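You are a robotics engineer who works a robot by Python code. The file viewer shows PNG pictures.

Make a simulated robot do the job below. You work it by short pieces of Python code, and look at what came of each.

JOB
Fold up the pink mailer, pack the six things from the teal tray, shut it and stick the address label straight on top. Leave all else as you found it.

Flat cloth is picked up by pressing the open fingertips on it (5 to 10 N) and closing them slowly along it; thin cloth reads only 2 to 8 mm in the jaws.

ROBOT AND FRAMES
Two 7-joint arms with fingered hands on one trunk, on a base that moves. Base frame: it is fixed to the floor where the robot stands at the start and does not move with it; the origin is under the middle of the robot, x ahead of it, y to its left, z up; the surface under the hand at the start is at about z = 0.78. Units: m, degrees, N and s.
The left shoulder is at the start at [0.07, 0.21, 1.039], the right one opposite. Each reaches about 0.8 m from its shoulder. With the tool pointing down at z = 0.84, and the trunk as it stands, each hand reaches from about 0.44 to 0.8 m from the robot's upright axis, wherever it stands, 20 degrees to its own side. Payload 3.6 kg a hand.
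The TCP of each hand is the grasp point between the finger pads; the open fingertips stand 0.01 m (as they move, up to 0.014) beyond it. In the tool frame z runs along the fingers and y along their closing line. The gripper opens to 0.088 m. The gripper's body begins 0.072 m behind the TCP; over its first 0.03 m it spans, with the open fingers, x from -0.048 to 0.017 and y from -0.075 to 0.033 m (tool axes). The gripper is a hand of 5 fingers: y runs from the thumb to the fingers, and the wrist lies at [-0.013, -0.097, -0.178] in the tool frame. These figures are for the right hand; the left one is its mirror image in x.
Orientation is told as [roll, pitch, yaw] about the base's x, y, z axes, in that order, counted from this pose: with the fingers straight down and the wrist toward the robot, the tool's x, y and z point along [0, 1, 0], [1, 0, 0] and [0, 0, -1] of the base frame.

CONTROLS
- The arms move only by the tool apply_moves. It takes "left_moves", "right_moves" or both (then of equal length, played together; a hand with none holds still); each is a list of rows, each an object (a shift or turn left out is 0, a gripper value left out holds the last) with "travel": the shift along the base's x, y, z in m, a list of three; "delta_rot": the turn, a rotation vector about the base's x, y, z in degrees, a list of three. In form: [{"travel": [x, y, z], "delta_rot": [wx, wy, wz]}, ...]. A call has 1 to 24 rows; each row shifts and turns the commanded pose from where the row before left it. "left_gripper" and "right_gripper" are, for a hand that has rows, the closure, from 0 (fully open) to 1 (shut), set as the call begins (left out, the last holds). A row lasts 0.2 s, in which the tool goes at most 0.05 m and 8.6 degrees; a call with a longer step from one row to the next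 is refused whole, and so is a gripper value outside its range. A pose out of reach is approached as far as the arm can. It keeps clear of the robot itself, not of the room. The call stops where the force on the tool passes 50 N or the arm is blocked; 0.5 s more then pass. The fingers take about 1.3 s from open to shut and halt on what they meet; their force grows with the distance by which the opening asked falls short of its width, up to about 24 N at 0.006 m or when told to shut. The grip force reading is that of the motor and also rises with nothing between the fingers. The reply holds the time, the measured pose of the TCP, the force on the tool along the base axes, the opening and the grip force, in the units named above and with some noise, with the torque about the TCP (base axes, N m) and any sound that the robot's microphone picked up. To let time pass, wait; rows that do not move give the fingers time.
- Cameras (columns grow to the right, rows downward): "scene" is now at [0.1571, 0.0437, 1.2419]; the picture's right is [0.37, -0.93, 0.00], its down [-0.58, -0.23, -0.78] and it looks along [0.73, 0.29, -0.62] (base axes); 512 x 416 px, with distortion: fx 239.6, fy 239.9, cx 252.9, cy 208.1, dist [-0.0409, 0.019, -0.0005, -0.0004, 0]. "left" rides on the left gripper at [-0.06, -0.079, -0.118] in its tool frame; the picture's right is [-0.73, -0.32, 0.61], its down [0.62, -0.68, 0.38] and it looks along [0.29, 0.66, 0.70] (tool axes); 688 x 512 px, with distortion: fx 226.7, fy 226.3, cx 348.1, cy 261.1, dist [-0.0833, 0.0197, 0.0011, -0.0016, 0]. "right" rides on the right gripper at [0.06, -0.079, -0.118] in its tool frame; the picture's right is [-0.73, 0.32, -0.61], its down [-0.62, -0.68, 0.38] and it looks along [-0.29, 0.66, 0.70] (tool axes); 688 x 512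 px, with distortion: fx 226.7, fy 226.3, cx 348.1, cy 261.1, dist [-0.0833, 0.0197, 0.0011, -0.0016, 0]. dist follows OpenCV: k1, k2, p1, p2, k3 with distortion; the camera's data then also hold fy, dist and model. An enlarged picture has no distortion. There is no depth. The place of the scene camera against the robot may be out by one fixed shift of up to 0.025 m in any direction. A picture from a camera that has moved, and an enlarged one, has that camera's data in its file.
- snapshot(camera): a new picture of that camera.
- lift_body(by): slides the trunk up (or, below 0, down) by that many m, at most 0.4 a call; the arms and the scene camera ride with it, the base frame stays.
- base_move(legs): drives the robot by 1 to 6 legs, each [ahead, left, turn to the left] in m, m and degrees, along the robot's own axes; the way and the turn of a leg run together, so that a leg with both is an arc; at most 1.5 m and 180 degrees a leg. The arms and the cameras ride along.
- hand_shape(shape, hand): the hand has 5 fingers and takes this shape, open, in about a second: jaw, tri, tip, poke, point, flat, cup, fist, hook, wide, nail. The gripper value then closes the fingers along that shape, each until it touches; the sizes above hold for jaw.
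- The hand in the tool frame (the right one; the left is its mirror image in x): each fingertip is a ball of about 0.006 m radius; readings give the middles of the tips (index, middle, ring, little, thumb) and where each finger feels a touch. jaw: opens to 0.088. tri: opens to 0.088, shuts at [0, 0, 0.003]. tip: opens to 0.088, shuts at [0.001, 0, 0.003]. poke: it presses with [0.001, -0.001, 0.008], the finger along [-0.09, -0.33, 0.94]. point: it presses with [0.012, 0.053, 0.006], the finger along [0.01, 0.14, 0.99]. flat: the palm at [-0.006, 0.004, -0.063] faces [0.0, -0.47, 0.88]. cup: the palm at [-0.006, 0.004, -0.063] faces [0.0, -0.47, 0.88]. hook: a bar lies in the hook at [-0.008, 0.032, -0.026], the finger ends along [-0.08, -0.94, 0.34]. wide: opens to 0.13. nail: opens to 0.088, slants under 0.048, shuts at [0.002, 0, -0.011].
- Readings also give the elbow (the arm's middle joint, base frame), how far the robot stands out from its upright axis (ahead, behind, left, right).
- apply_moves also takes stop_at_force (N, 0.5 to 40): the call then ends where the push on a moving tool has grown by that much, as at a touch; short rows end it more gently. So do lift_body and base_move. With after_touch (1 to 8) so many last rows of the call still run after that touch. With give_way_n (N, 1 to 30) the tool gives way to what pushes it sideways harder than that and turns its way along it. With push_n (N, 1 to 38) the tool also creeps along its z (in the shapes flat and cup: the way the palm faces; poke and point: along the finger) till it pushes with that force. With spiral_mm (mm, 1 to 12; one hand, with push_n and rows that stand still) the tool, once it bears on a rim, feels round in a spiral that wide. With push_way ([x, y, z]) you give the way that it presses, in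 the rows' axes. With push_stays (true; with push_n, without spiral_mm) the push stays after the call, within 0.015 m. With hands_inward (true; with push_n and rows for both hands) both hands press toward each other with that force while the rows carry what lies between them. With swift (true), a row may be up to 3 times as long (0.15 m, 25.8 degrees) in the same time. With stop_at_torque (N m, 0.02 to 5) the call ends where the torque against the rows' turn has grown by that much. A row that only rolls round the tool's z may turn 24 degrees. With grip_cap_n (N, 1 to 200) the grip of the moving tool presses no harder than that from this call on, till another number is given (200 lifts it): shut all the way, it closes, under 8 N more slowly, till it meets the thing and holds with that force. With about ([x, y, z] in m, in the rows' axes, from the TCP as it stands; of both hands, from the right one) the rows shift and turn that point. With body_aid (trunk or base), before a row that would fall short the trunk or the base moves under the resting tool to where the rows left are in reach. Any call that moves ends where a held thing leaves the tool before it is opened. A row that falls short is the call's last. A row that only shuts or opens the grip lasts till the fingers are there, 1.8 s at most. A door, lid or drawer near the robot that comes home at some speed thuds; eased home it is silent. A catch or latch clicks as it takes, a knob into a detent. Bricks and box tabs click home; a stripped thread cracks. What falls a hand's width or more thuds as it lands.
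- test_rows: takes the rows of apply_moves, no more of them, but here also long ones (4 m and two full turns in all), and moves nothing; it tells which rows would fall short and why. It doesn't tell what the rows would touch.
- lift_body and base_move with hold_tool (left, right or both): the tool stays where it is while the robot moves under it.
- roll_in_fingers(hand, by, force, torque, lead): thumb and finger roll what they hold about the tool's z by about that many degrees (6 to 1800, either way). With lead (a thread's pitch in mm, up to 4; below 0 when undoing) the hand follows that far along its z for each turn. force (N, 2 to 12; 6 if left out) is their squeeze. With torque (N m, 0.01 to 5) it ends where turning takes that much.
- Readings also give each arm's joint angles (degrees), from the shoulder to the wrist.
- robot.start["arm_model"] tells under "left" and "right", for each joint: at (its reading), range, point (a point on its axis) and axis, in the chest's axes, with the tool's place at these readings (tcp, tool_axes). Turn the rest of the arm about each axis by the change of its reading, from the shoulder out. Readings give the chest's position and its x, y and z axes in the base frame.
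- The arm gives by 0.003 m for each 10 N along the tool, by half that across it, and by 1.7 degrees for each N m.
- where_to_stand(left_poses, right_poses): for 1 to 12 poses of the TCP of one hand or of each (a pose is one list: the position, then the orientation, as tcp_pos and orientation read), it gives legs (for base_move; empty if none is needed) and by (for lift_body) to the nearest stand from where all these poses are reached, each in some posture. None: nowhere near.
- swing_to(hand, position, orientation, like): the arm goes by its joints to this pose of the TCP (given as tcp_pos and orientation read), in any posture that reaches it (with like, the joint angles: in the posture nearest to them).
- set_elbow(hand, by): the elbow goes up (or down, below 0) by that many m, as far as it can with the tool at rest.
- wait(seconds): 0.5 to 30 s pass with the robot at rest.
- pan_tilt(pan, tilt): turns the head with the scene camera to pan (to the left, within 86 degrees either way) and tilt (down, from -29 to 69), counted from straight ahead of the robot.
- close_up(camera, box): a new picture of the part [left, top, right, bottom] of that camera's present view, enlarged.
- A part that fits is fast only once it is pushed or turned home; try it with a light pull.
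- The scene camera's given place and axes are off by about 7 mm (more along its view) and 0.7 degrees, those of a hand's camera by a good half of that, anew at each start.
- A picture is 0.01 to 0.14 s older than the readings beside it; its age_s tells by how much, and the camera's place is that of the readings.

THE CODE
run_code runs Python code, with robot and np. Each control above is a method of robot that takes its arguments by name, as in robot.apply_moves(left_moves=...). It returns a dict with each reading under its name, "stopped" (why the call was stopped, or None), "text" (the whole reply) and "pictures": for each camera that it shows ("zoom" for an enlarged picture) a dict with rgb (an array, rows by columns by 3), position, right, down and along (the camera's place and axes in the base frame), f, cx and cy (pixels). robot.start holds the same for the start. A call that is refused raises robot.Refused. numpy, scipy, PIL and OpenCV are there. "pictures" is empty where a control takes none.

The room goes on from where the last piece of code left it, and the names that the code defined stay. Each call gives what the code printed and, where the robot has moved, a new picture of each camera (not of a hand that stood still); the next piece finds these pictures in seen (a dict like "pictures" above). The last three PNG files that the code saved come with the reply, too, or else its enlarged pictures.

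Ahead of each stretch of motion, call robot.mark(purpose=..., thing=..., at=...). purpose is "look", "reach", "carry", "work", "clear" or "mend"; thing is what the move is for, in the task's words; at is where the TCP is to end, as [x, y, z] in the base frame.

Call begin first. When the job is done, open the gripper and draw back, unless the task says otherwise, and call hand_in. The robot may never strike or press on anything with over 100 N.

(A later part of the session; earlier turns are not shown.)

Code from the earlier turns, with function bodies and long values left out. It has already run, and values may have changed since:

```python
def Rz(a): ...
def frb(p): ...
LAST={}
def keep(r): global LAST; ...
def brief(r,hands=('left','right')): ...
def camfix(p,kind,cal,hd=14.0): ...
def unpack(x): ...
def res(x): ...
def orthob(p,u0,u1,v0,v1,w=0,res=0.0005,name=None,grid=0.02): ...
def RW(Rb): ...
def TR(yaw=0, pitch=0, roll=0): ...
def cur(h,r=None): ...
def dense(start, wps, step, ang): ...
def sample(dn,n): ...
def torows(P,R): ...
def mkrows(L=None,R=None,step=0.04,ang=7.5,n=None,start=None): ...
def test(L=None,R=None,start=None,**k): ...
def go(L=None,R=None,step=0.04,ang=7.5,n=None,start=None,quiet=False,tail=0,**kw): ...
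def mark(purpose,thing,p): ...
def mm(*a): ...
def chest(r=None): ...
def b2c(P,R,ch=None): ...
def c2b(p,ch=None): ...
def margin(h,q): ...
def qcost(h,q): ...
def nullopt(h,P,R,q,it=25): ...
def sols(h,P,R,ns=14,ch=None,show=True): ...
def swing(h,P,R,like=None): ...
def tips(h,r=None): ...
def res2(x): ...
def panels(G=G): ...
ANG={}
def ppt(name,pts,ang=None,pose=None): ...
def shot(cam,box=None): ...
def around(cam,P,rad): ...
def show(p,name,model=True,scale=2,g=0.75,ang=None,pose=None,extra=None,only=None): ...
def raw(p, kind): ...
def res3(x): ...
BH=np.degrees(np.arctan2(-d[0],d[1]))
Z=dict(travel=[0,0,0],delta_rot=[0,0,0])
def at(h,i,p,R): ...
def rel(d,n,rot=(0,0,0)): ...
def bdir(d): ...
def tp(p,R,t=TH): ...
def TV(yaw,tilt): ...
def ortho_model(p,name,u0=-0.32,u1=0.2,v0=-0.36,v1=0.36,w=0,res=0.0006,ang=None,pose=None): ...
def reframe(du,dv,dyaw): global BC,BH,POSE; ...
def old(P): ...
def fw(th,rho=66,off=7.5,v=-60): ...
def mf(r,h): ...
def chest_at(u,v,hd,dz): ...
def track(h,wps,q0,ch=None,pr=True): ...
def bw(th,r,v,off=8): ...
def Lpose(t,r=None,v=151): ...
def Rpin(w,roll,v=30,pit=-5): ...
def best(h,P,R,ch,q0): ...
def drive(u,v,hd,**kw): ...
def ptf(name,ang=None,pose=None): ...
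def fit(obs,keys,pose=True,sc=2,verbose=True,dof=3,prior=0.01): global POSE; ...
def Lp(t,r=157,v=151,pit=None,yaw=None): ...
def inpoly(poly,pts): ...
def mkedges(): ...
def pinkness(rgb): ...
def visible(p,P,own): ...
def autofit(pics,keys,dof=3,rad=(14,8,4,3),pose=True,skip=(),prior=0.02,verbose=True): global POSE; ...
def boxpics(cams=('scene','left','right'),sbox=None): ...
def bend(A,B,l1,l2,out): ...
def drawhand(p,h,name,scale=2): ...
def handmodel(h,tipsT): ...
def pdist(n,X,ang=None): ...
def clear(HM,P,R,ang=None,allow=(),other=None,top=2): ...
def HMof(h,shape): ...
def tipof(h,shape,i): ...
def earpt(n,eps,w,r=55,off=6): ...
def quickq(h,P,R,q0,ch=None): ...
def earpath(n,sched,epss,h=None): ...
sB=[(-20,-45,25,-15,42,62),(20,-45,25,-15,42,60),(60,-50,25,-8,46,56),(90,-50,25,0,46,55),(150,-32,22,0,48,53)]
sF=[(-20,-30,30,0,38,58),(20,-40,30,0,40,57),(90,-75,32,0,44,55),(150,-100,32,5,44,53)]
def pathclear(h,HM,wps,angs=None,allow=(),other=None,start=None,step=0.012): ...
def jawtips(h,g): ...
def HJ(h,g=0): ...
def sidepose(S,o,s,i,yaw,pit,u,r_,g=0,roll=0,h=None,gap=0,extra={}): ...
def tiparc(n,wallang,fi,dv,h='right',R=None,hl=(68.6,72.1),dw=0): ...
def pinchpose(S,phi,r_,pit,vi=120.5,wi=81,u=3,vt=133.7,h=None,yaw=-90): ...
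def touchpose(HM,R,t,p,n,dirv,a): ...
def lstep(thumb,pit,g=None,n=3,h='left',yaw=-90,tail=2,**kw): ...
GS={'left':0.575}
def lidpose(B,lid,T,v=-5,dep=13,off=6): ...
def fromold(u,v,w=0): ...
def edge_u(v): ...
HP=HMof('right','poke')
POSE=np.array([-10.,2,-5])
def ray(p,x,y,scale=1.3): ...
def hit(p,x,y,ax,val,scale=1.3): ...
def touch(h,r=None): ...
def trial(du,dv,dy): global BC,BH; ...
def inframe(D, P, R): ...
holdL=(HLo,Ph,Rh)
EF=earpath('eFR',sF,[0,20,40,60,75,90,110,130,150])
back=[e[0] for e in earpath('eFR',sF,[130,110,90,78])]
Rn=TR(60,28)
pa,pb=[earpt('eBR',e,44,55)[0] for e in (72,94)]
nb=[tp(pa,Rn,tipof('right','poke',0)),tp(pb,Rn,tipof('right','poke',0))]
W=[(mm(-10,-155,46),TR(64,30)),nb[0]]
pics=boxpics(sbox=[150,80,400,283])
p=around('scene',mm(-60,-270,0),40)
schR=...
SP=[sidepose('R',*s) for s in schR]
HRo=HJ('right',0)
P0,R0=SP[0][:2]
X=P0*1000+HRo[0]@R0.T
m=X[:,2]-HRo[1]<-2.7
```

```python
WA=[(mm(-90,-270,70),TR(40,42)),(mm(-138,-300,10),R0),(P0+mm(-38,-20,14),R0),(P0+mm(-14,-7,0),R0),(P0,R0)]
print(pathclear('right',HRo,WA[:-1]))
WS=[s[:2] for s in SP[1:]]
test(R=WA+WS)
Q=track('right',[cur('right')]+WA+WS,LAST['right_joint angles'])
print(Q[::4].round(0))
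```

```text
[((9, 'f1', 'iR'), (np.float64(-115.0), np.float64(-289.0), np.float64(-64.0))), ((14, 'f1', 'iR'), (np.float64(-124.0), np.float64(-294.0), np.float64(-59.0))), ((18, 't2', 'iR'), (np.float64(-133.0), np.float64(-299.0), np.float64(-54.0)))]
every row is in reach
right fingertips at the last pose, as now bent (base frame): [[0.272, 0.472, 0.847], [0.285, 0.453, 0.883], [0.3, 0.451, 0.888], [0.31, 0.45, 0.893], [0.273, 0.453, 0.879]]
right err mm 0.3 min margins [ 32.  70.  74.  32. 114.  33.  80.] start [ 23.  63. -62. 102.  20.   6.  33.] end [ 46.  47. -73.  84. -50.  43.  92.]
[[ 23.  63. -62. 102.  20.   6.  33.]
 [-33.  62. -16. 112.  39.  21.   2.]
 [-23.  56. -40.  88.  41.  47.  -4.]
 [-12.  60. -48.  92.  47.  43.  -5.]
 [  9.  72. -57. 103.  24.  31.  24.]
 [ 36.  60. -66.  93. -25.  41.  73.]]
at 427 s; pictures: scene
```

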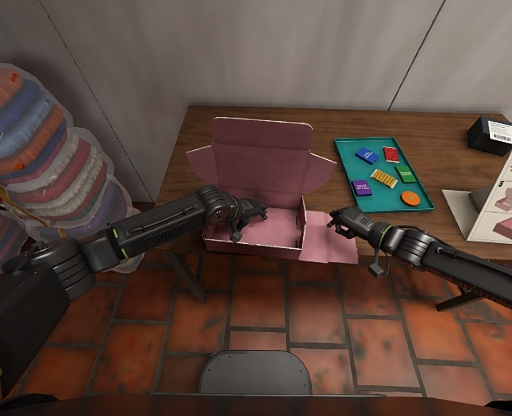

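```python
mark('reach','right side flap, from below',P0)
r=go(R=WA[:1],quiet=True)
r=keep(robot.hand_shape(shape='jaw',hand='right'))
r=go(R=WA[1:3]+[(p,R_,0.5) for p,R_ in WA[3:]],step=0.035,right_gripper=0.0)
print(touch('right'),(tips('right')*1000).round(0))
pics=boxpics(sbox=[150,80,400,283])
show(pics[0],'a.png',extra=tips('right')); show(pics[2],'b.png',scale=1.5)
```

```text
t 432.0 stopped: None base [-0.2095, 0.4237, 18.6]
  right uvw [ -97.2 -282.7  -64.3] ori [0.4, -47.0, 46.6] F [ 0.  -0.9  0. ] open 0.0819 grip 0.1 q [-18.3, 43.4, -30.1, 77.8, 20.7, 41.9, 11.1]
    left_still pressing with : 28
    left_touch : [None, [0.0072, 0.053, 0.0076], None, None, [-0.005, -0.0548, 0.0065]]
    right_touch : [None, [-0.0112, 0.0602, -0.0283], None, None, None]
    right joints allow a turn about the tool's z of : [70.0, -200.0]
[None, [-73.9, -280.4, -1.1], None, None, None] [[ -72. -259.  -29.]
 [ -63. -270.  -30.]
 [ -55. -282.  -27.]
 [ -59. -301.  -18.]
 [-125. -301. -102.]]
at 434 s; pictures: scene, right, a.png, b.png
```

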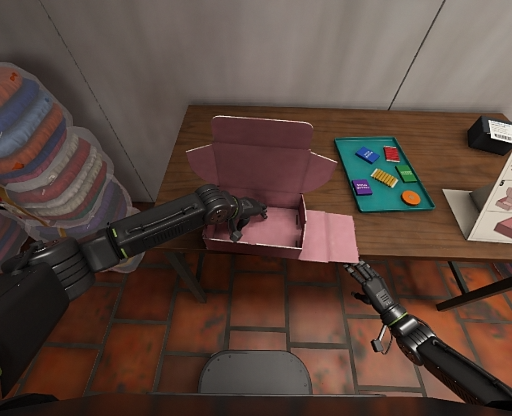

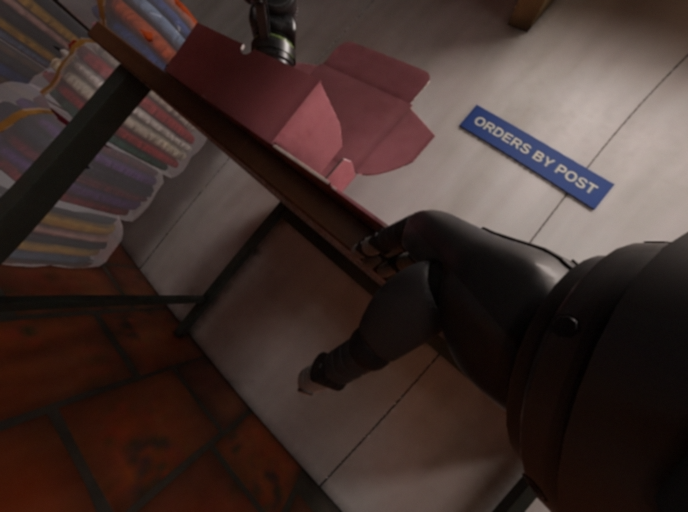

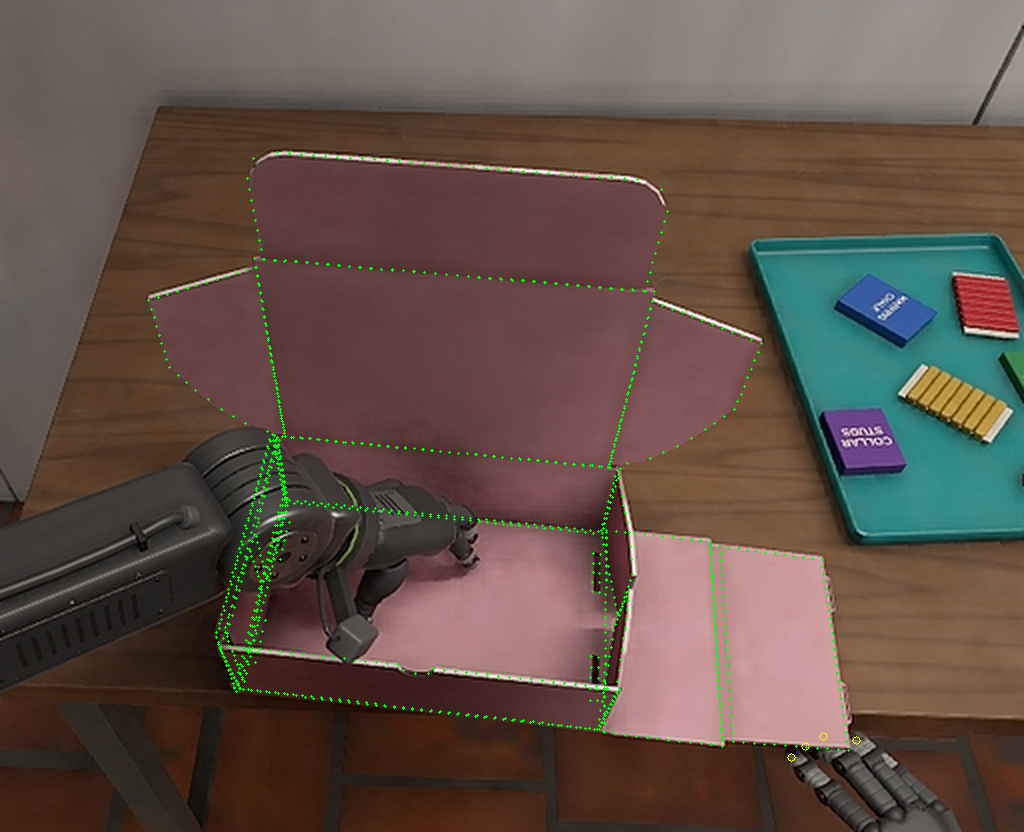

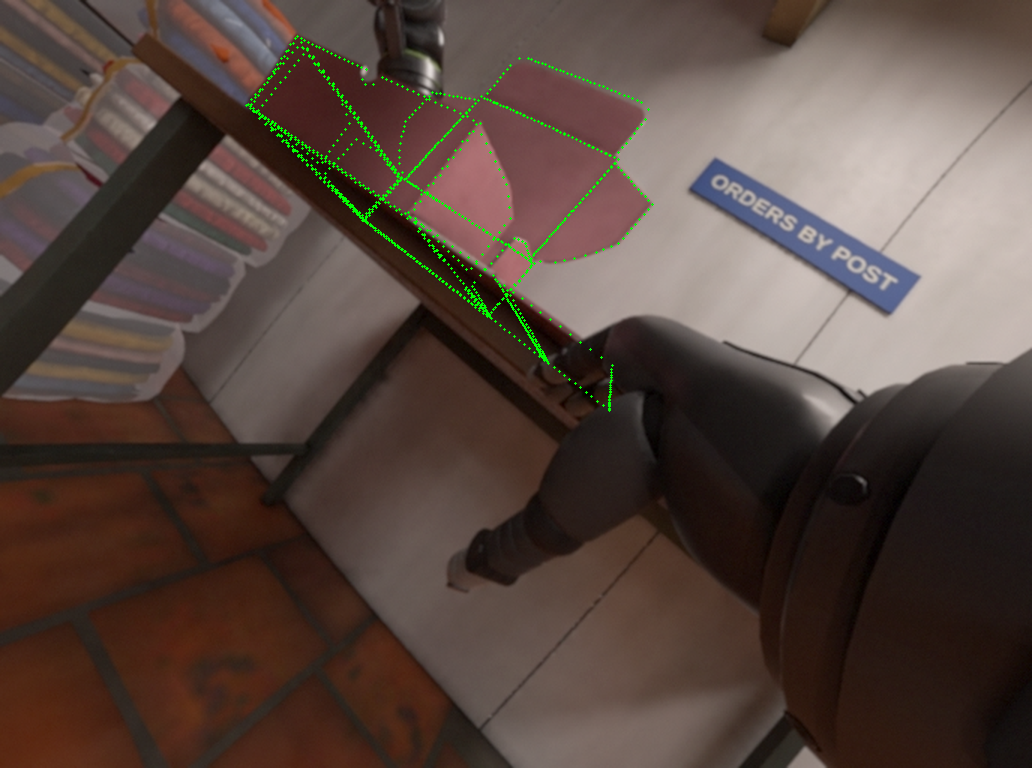

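```python
mark('work','right side wall: raise it',SP[6][0])
r=go(R=[(P0+mm(-1,0,12),R0),(P0+mm(0,0,35),R0)]+WS[:4],step=0.016,ang=6)
print(touch('right'))
ANG.update(oR=55,sR=10,iR=9,eFR=88,eBR=88)
pics=boxpics(sbox=[150,80,400,283])
autofit(pics,['F','B','lid','T','fR','eFR','eBR','oR','sR','iR'],3,prior=0.05,skip=('sL','iL'))
show(pics[0],'a.png'); show(pics[1],'b.png',scale=1.5)
```

```text
t 437.0 stopped: None base [-0.2095, 0.4237, 18.6]
  right uvw [ -58.  -233.    86.4] ori [0.1, -41.8, 74.0] F [-0.5  0.1 -0.4] open 0.0814 grip 0.0 q [4.5, 70.5, -46.7, 103.6, 5.9, 29.9, 41.4]
    left_still pressing with : 28
    left_touch : [None, [0.007, 0.0523, 0.0092], None, None, [-0.0036, -0.0544, 0.0062]]
    right_touch : [[0.009, 0.0574, 0.0044], None, None, None, None]
    right joints allow a turn about the tool's z of : [120.0, -230.0]
[[-44.5, -188.4, 121.4], None, None, None, None]
pose [-1.1 -1.4  0.9] {'F': (84.8, 57), 'B': (84.8, 1), 'lid': (1.0, 11), 'T': (8.3, 110), 'fR': (2.9, 54), 'eFR': (78.8, 25), 'eBR': (87.1, 34), 'oR': (56.8, 39), 'sR': (9.9, 3), 'iR': (6.5, 66)} med px 0.71 n 509
at 438 s; pictures: scene, right, a.png, b.png
```

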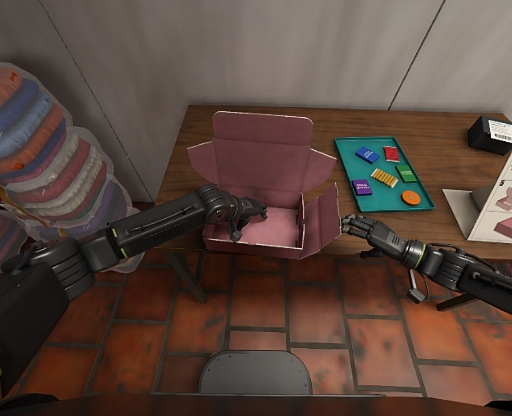

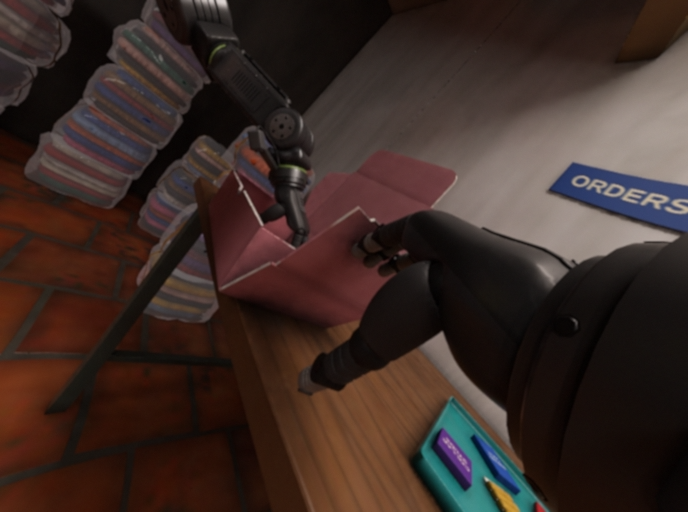

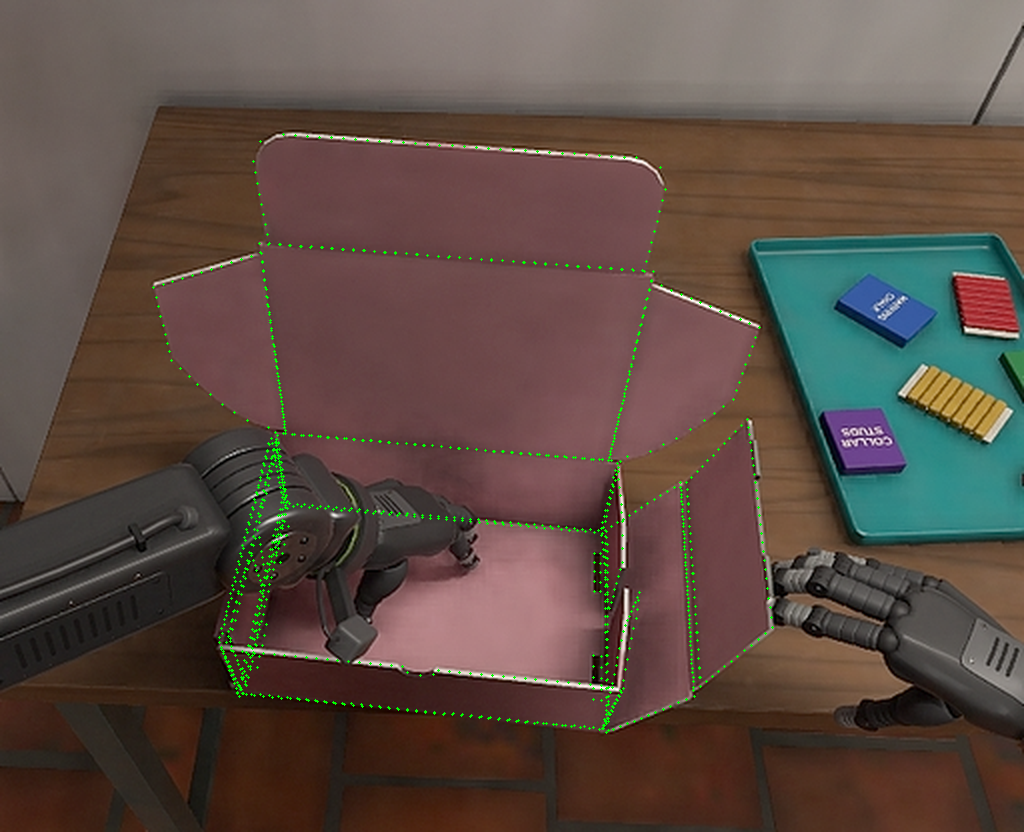

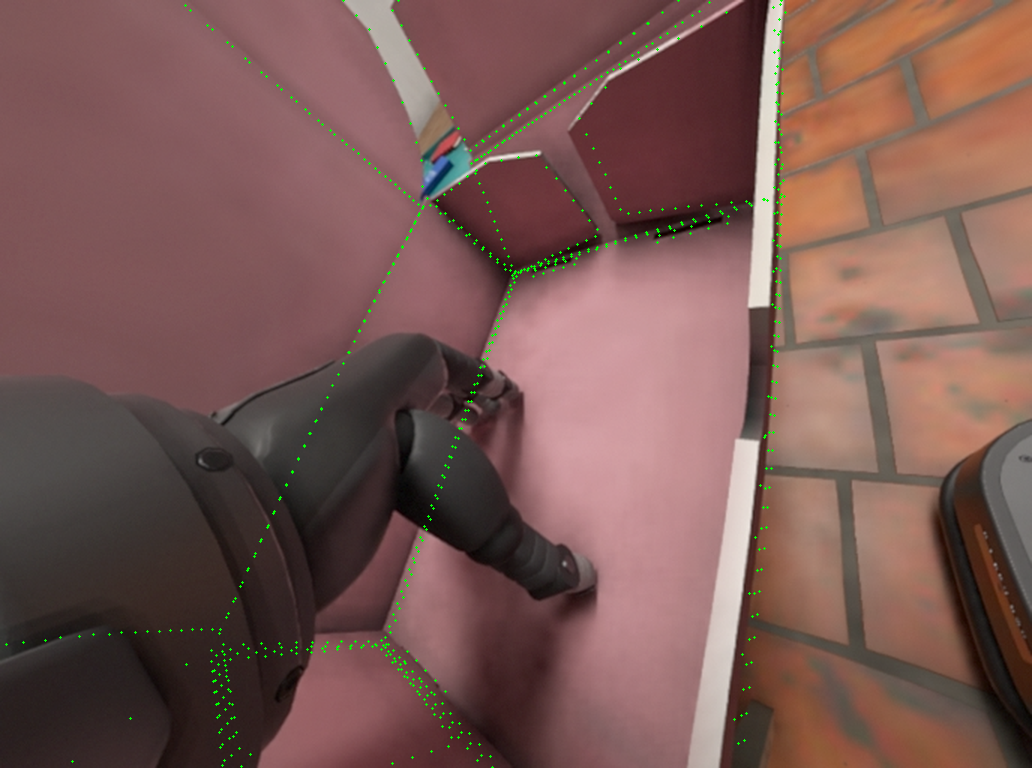

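```python
POSE=np.zeros(3); ANG.update(F=84.7,B=85,eFR=90,eBR=90,T=6,fR=0,lid=1)
mark('work','right inner wall: roll it over the ears',SP[-1][0])
r=go(R=WS[4:6]+[sidepose('R',89,30,9,-89,35,3,54)[:2],WS[6],sidepose('R',89,60,10,-90,28,4,54)[:2],WS[7]],step=0.014,ang=6)
print(touch('right'))
ANG.update(oR=90,sR=72,iR=19)
pics=boxpics(sbox=[150,80,400,283])
autofit(pics,['F','B','lid','T','oR','sR','iR'],3,prior=0.05,skip=('sL','iL'))
show(pics[0],'a.png'); show(pics[1],'b.png',scale=1.5)
p=around('right',mm(-80,-122,75),50); show(p,'c.png',scale=1.3,model=False,g=0.55)
```

```text
t 442.2 stopped: None base [-0.2095, 0.4237, 18.6]
  right uvw [  -5.8 -110.9   69.2] ori [-0.2, -25.5, 102.1] F [-0.  -1.5  1.4] open 0.0821 grip 0.1 q [52.0, 48.5, -82.3, 85.9, -41.3, 39.2, 87.8]
    left_still pressing with : 28
    left_touch : [None, [0.0074, 0.0522, 0.0098], None, None, [-0.0037, -0.0534, 0.0055]]
    right_touch : [[0.0058, 0.0483, 0.0076], [-0.0095, 0.0494, 0.008], None, None, None]
    right joints allow a turn about the tool's z of : [190.0, -260.0]
[[-11.7, -64.0, 83.1], [3.6, -62.8, 83.2], None, None, None]
pose [-7.6 -2.9  1. ] {'F': (91.4, 54), 'B': (77.7, 6), 'lid': (11.0, 9), 'T': (-1.9, 70), 'oR': (87.7, 22), 'sR': (81.4, 1), 'iR': (14.5, 19)} med px 0.99 n 362
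at 446 s; pictures: scene, right, a.png, b.png, c.png
```

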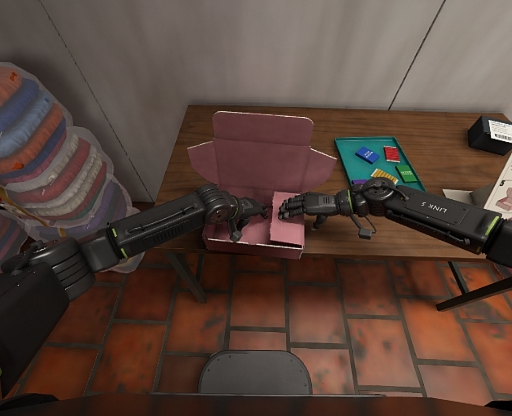

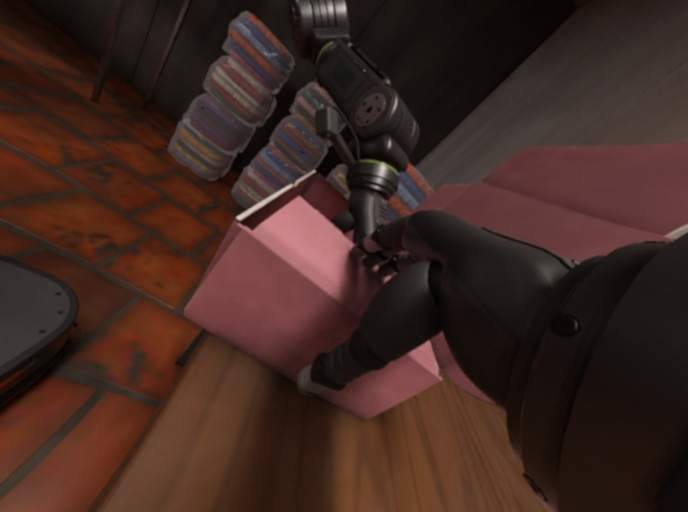

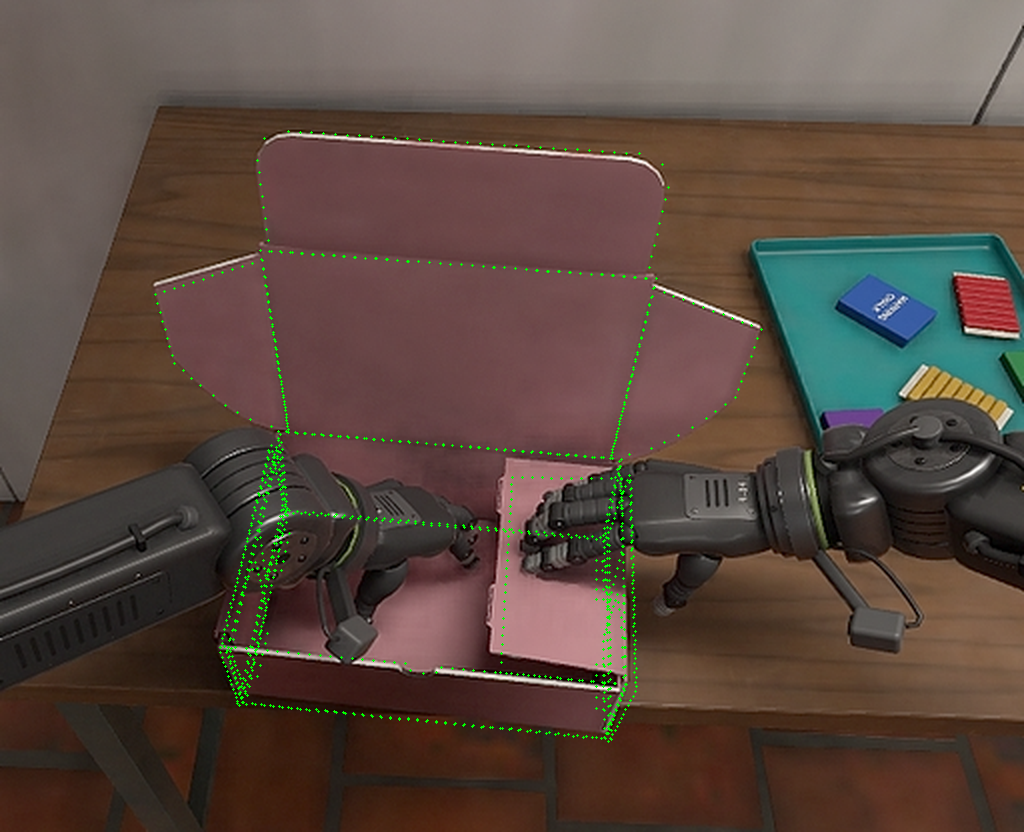

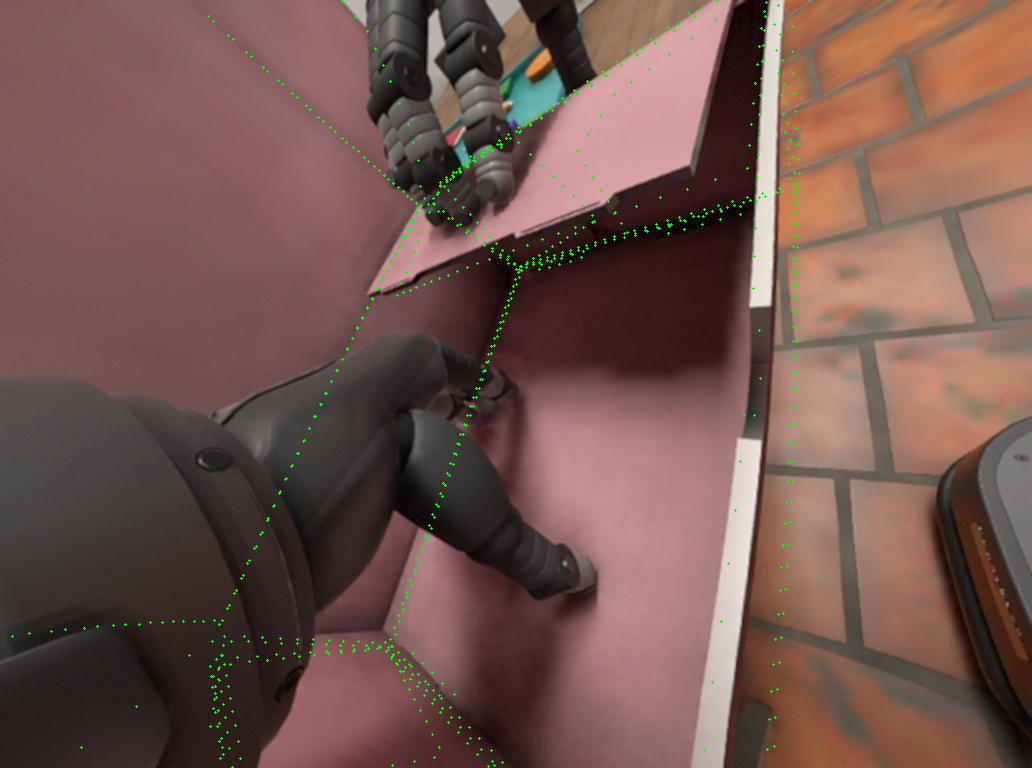

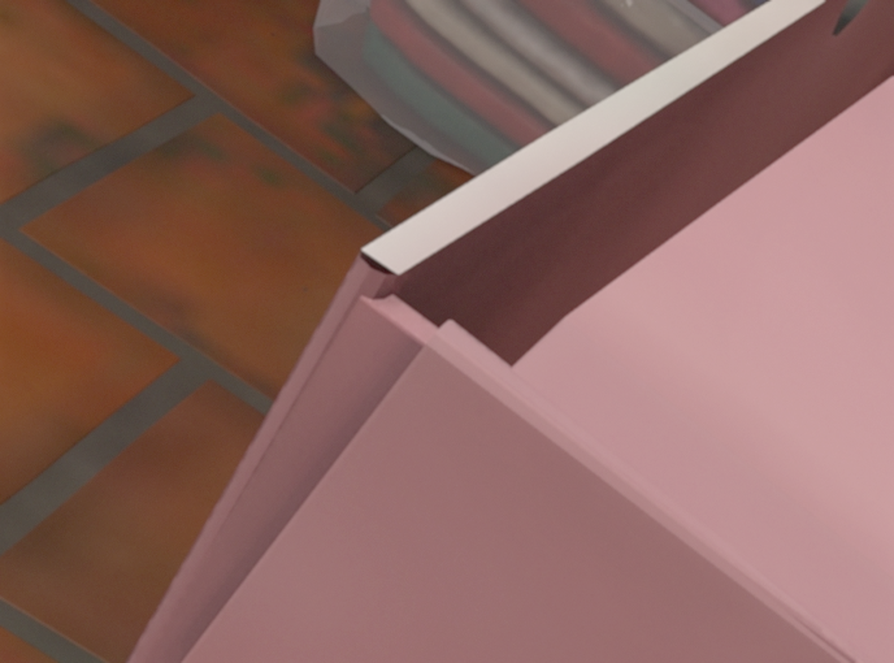

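```python
POSE=np.zeros(3); ANG.update(F=84.7,B=85,eFR=90,eBR=90,T=6,fR=0,lid=1,oR=90,sR=70,iR=20)
print((tips('right')*1000).round(1))
PS=[(105,53,24),(120,53,22),(135,54,18),(150,54,13),(162,53,10),(172,53,8),(180,52,7)]
PPR=[]
for ph,r_,pit in PS:
    P,R,g=pinchpose('R',ph,r_,pit,u=3)
    a=dict(ANG,sR=62,iR=ph-62)
    PPR.append((P,R,g))
    print(ph,(P*1000).round(0),round(g,2),'thumb',((P+R@jawtips('right',g)[4])*1000).round(1),clear(HJ('right',g),P,R,a,allow=[(n,'iR') for n in ['t0','t1','t2','t3']]+[('t4','oR'),('t4','eFR'),('t4','eBR')],other=holdL,top=3))
test(R=[p[:2] for p in PPR])
```

```text
[[ -10.7  -65.5   88.6]
 [   3.9  -62.3   88.9]
 [  17.2  -64.5   91.2]
 [  30.6  -74.2  104.4]
 [  -6.5 -155.6   46.4]]
105 [  -6. -103.   65.] 0.32 thumb [  -6.2 -134.1   45.8] [(4, 'f4', 'oR'), (6, 'f4', 'sR'), (8, 'f4', 'eFR')]
120 [  -6. -105.   54.] 0.38 thumb [  -6.2 -134.1   36.4] [(4, 'f4', 'oR'), (7, 'f4', 'eFR'), (8, 'f0', 'iR')]
135 [  -6. -107.   45.] 0.47 thumb [  -6.2 -133.9   30.4] [(3, 'f4', 'oR'), (6, 'f0', 'iR'), (6, 'f4', 'eFR')]
150 [  -6. -112.   39.] 0.6 thumb [  -6.1 -133.8   27.8] [(2, 'f4', 'oR'), (4, 'f0', 'iR'), (6, 'f4', 'eFR')]
162 [  -6. -116.   36.] 0.72 thumb [  -6.1 -133.8   26.8] [(2, 'f0', 'iR'), (5, 'f3', 'sR'), (5, 'f4', 'oR')]
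172 [  -6. -120.   33.] 0.83 thumb [  -6.1 -133.7   25.9] [(0, 'f3', 'iR'), (1, 'f3', 'sR'), (5, 'f3', 'eBR')]
180 [  -6. -123.   32.] 0.91 thumb [  -6.  -133.7   26.6] [(-4, 'f3', 'iR'), (-3, 'f3', 'sR'), (0, 'f3', 'eBR')]
every row is in reach
right fingertips at the last pose, as now bent (base frame): [[0.26, 0.505, 0.816], [0.275, 0.509, 0.815], [0.287, 0.512, 0.819], [0.301, 0.51, 0.834], [0.285, 0.41, 0.806]]
at 448 s; pictures: scene
```

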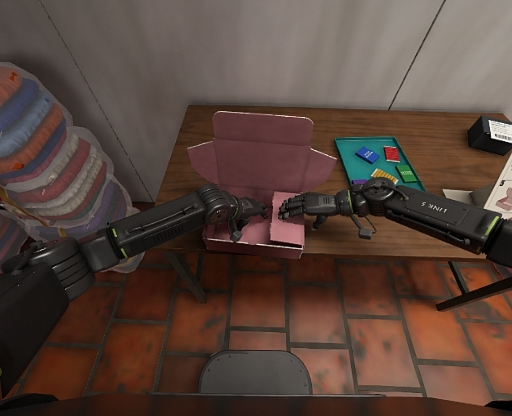

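```python
GS['right']=0.0
mark('work','right inner wall: roll it down against the ears',PPR[-1][0])
for (P,R,g),n in zip(PPR[:3],(3,2,2)):
    r=go(R=[(P,R)],n=n,quiet=True,right_gripper=g); GS['right']=g
    print(r['stopped'],(cur('right')[0]*1000).round(1),(tips('right')*1000).round(1)[[0,1,4]].tolist(),np.array(r['right_wrist_force'])@Rz(BH),r['right_opening'],r['right_finger_force'],touch('right'))
ANG.update(sR=65,iR=70)
p=around('right',mm(-80,-122,75),50); show(p,'c.png',scale=1.3,model=False,g=0.55)
p=shot('left'); show(p,'b.png',scale=1.5,only=['oR','sR','iR'])
```

```text
None [  -8.  -104.2   64.7] [[-12.1, -70.3, 75.2], [1.3, -68.9, 75.8], [-8.5, -137.3, 48.7]] [0.71151321 0.46232991 2.4       ] 0.06 0.1 [[-13.5, -70.5, 70.7], [2.0, -65.2, 70.7], None, None, [-8.7, -131.0, 48.6]]
None [  -6.5 -104.9   55.8] [[-11.1, -73.6, 64.7], [2.8, -72.5, 65.1], [-6.8, -132.7, 41.8]] [-1.8590972  -2.97888529  3.4       ] 0.0525 4.6 [[-10.9, -74.7, 60.1], [3.2, -73.2, 60.2], None, None, [-6.1, -128.1, 41.5]]
None [  -4.4 -107.1   42.7] [[-11.2, -80.0, 48.7], [4.4, -78.4, 48.4], [-2.5, -132.1, 30.6]] [-2.20284158 -2.19031709  4.5       ] 0.0438 3.8 [[-10.0, -81.5, 44.6], [3.9, -82.1, 45.5], None, None, [-3.7, -127.7, 32.0]]
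at 455 s; pictures: scene, right, c.png, b.png
```

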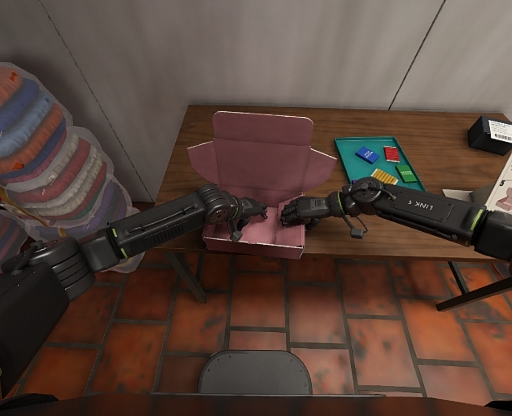

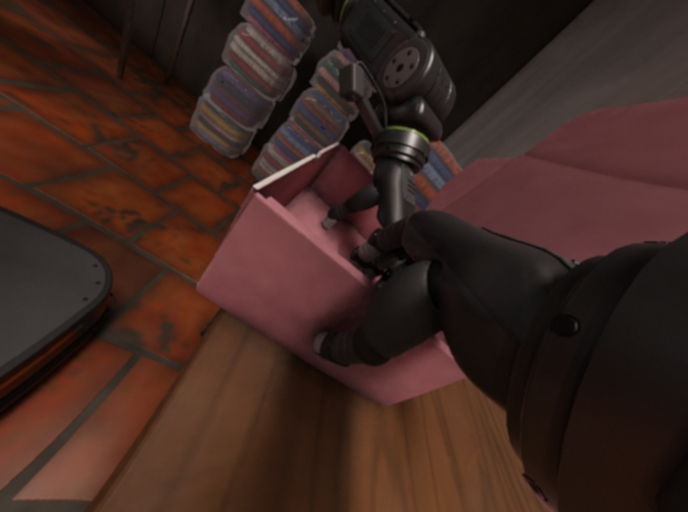

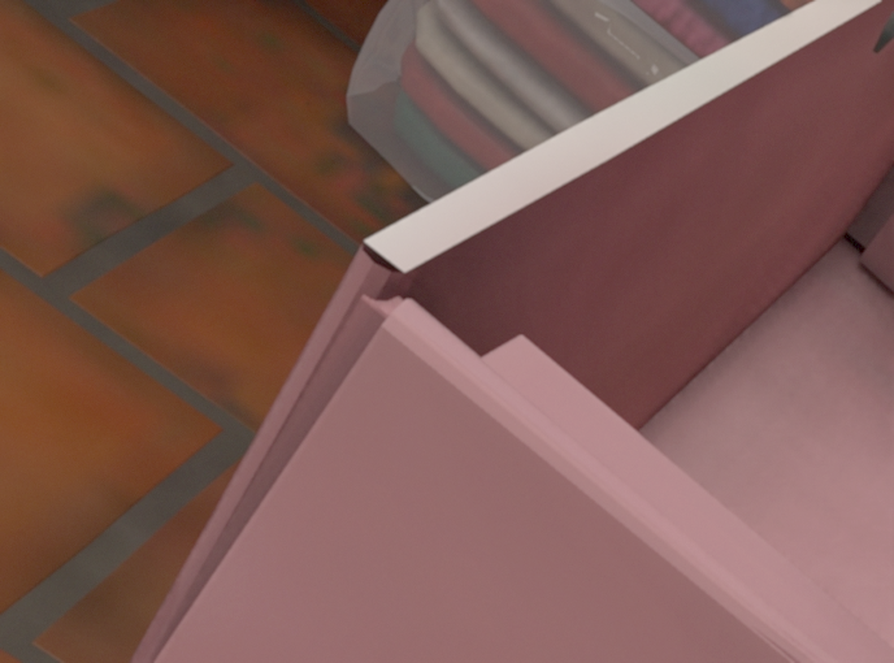

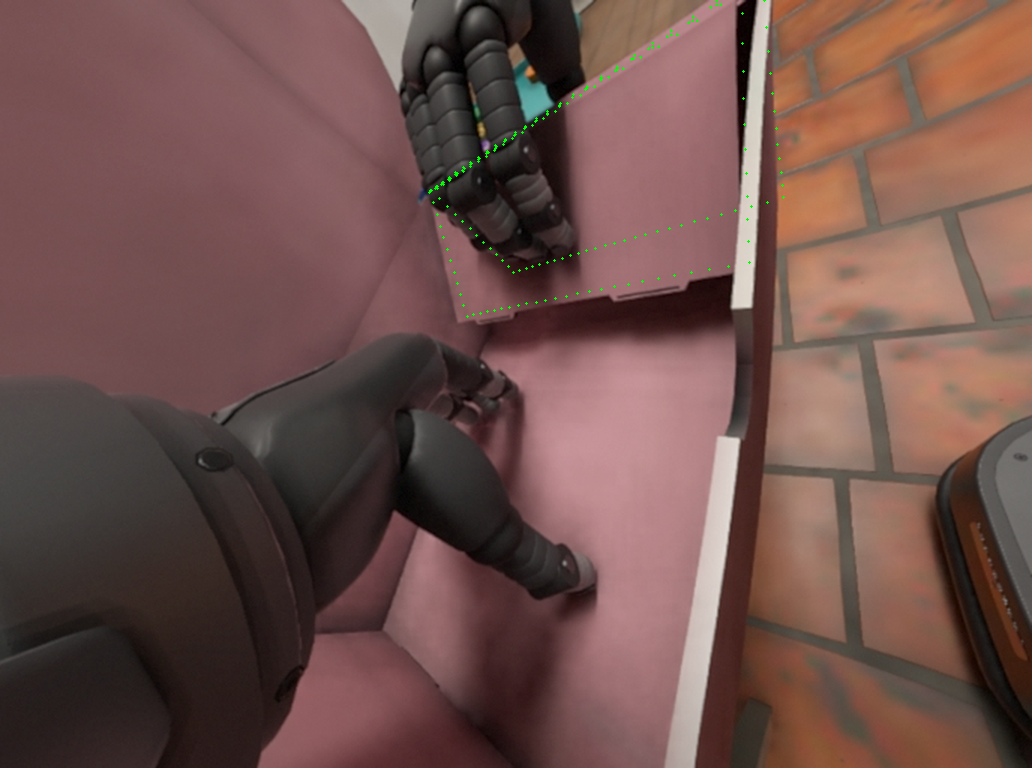

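```python
PP2=[pinchpose('R',150,54,13,u=3,yaw=-92),pinchpose('R',162,54,10,u=3,yaw=-94),pinchpose('R',172,54,8,u=3,yaw=-96)]
for (P,R,g) in PP2:
    r=go(R=[(P,R)],n=2,quiet=True,right_gripper=g); GS['right']=g
    print(r['stopped'],(cur('right')[0]*1000).round(1),(tips('right')*1000).round(1)[[0,1,4]].tolist(),(np.array(r['right_wrist_force'])@Rz(BH)).round(1),r['right_opening'],r['right_finger_force'],touch('right'),r.get('heard'))
    if r['right_finger_force']>14: break
p=around('right',mm(-80,-122,75),50); show(p,'c.png',scale=1.3,model=False,g=0.55)
p=shot('left'); show(p,'b.png',scale=1.5,model=False)
```

```text
None [  -5.4 -111.7   37.9] [[-10.8, -88.8, 39.8], [2.8, -88.2, 40.9], [-4.7, -133.5, 31.7]] [ 0.6 -0.4  1.9] 0.034 8.4 [[-11.3, -91.3, 37.8], [2.9, -92.0, 37.6], None, None, [-5.2, -128.0, 31.5]] None
None [  -3.6 -118.2   36.1] [[-8.9, -102.4, 36.0], [4.7, -101.2, 37.5], [-3.2, -132.4, 31.7]] [-2.1 -3.3  3.7] 0.0222 4.1 [[-9.9, -106.5, 35.3], [4.7, -106.3, 35.3], None, None, [-2.6, -128.6, 30.6]] None
None [  -4.7 -120.9   34.8] [[-9.4, -104.5, 34.4], [3.1, -103.6, 35.8], [-3.9, -133.4, 31.1]] [0.1 0.5 9.5] 0.0196 19.3 [[-9.6, -107.8, 33.7], [2.8, -106.9, 33.5], [16.6, -108.0, 36.5], None, [-4.1, -130.0, 31.5]] None
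at 463 s; pictures: scene, right, c.png, b.png
```

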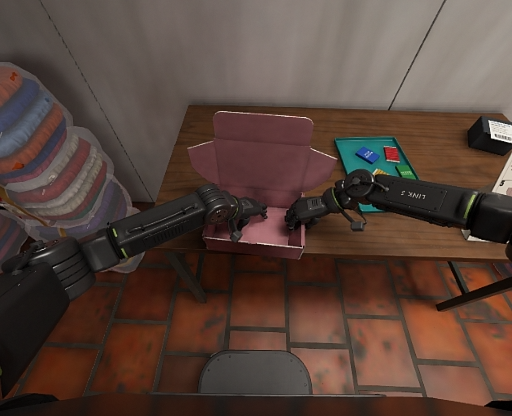

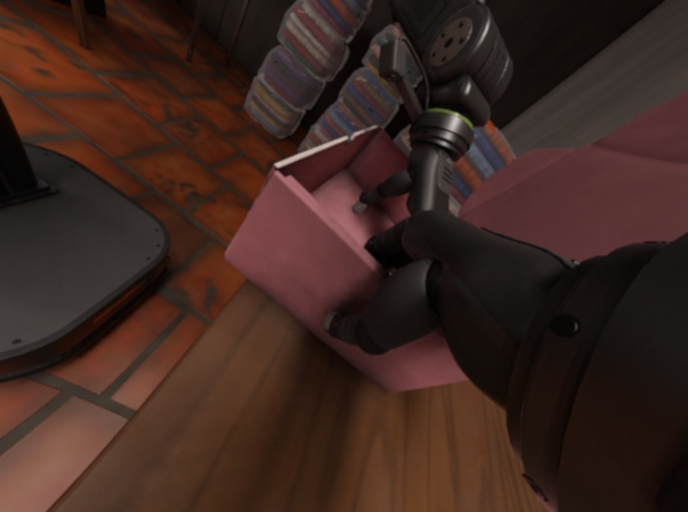

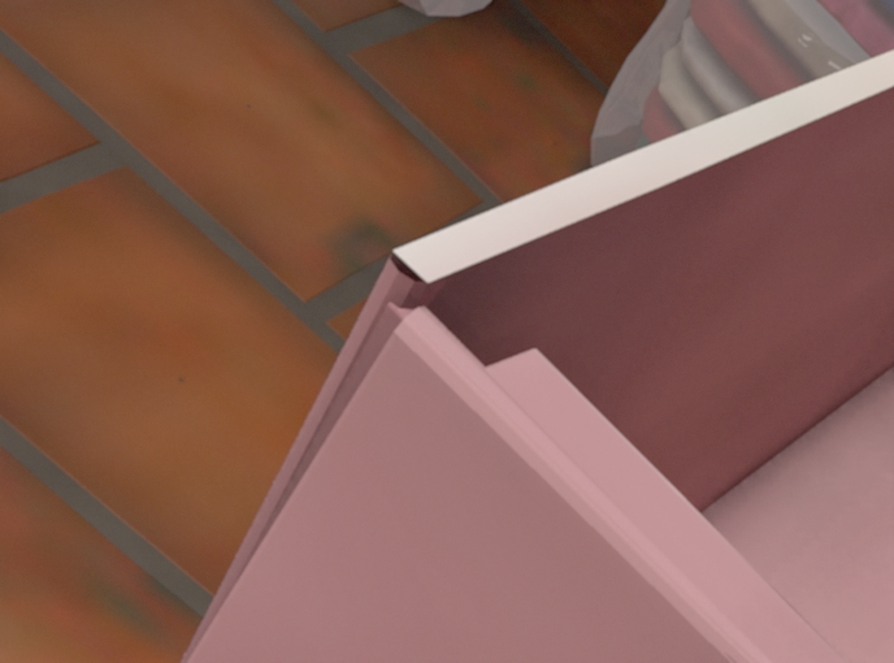

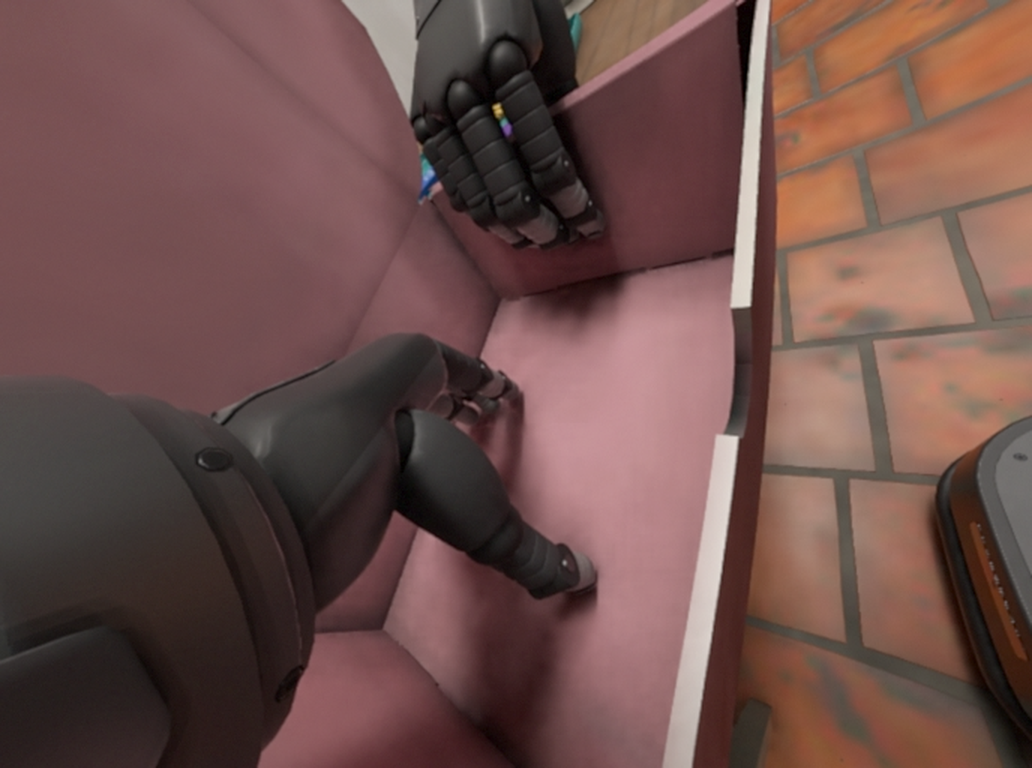

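```python
r=keep(robot.apply_moves(right_moves=rel((0,-1.5,5),3)+[Z]*2,right_gripper=1.0)); GS['right']=1
brief(r,['right']); print(touch('right'))
p=around('right',mm(-80,-122,75),50); show(p,'c.png',scale=1.3,model=False,g=0.55)
p=shot('left'); show(p,'b.png',scale=1.5,model=False)
```

```text
t 465.7 stopped: None base [-0.2095, 0.4237, 18.6]
  right uvw [  -2.6 -118.9   35. ] ori [0.4, -8.2, 107.7] F [-0.3  5.   0.1] open 0.0182 grip 24.1 q [64.1, 43.0, -97.2, 83.0, -56.6, 40.0, 102.6]
    left_mean force : [0.58, 0.06, 28.95]
    left_still pressing with : 28
    left_touch : [None, [0.0072, 0.0533, 0.0087], None, None, [-0.0047, -0.0544, 0.0071]]
    right_mean force : [-1.13, 4.35, 0.12]
    right_touch : [[0.0048, 0.0134, 0.0034], [-0.0086, 0.0127, 0.0024], [-0.0232, 0.0108, 0.0001], None, [-0.0009, -0.0103, 0.0014]]
    right joints allow a turn about the tool's z of : [20.0, -270.0]
[[-8.8, -105.7, 33.5], [4.6, -105.2, 34.3], [19.4, -105.9, 36.2], None, [-0.7, -128.8, 32.1]]
at 468 s; pictures: scene, c.png, b.png
```

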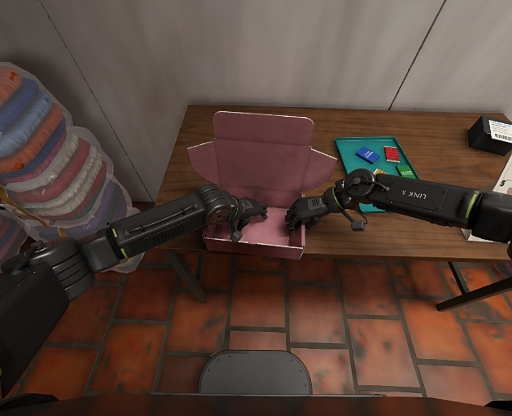

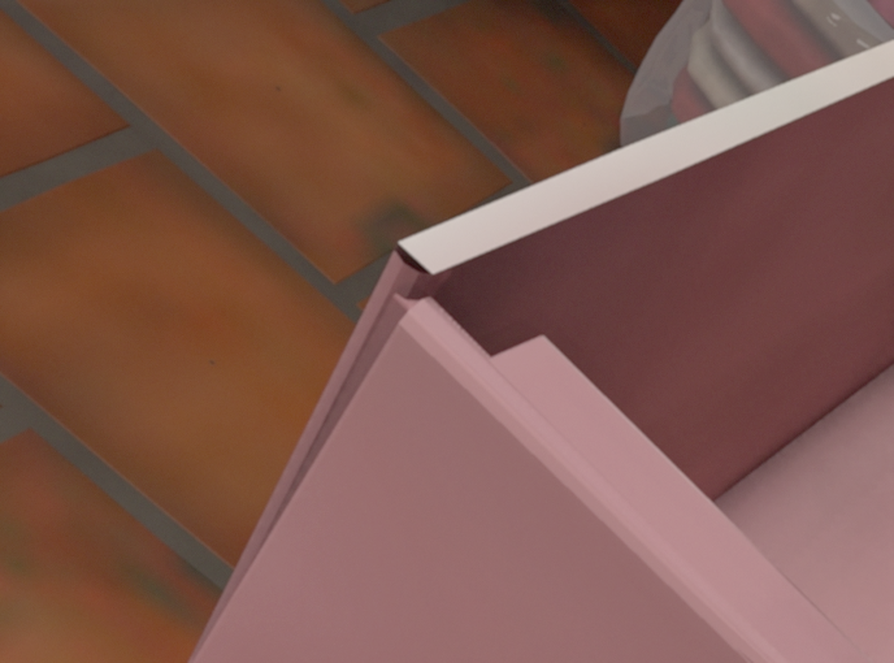

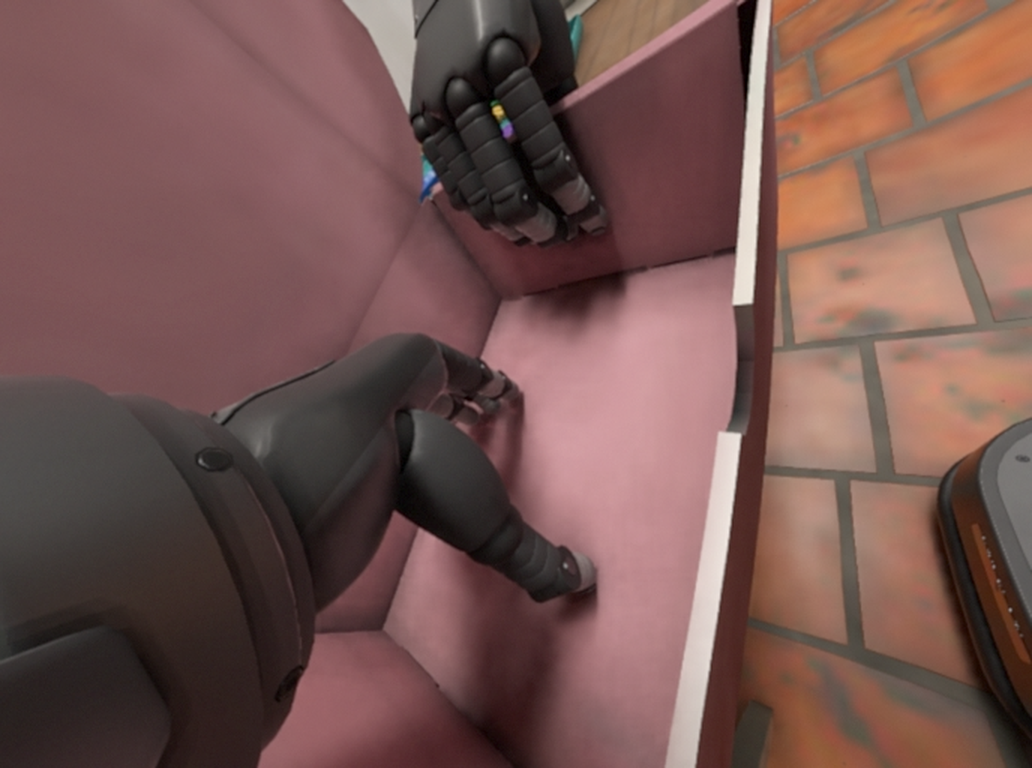

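```python
p=around('left',mm(-40,-103,3),40); show(p,'a.png',scale=1.3,model=False,g=0.55)
print(hit(p,447,331,2,0))
p2=around('left',mm(-70,-122,78),30); show(p2,'b.png',scale=1.3,model=False,g=0.55)
p3=around('scene',mm(-30,-110,40),30); show(p3,'c.png',scale=1.7,model=False,g=0.6)
```

```text
[ -40.2 -109.2    0. ]
at 472 s; pictures: a.png, b.png, c.png
```

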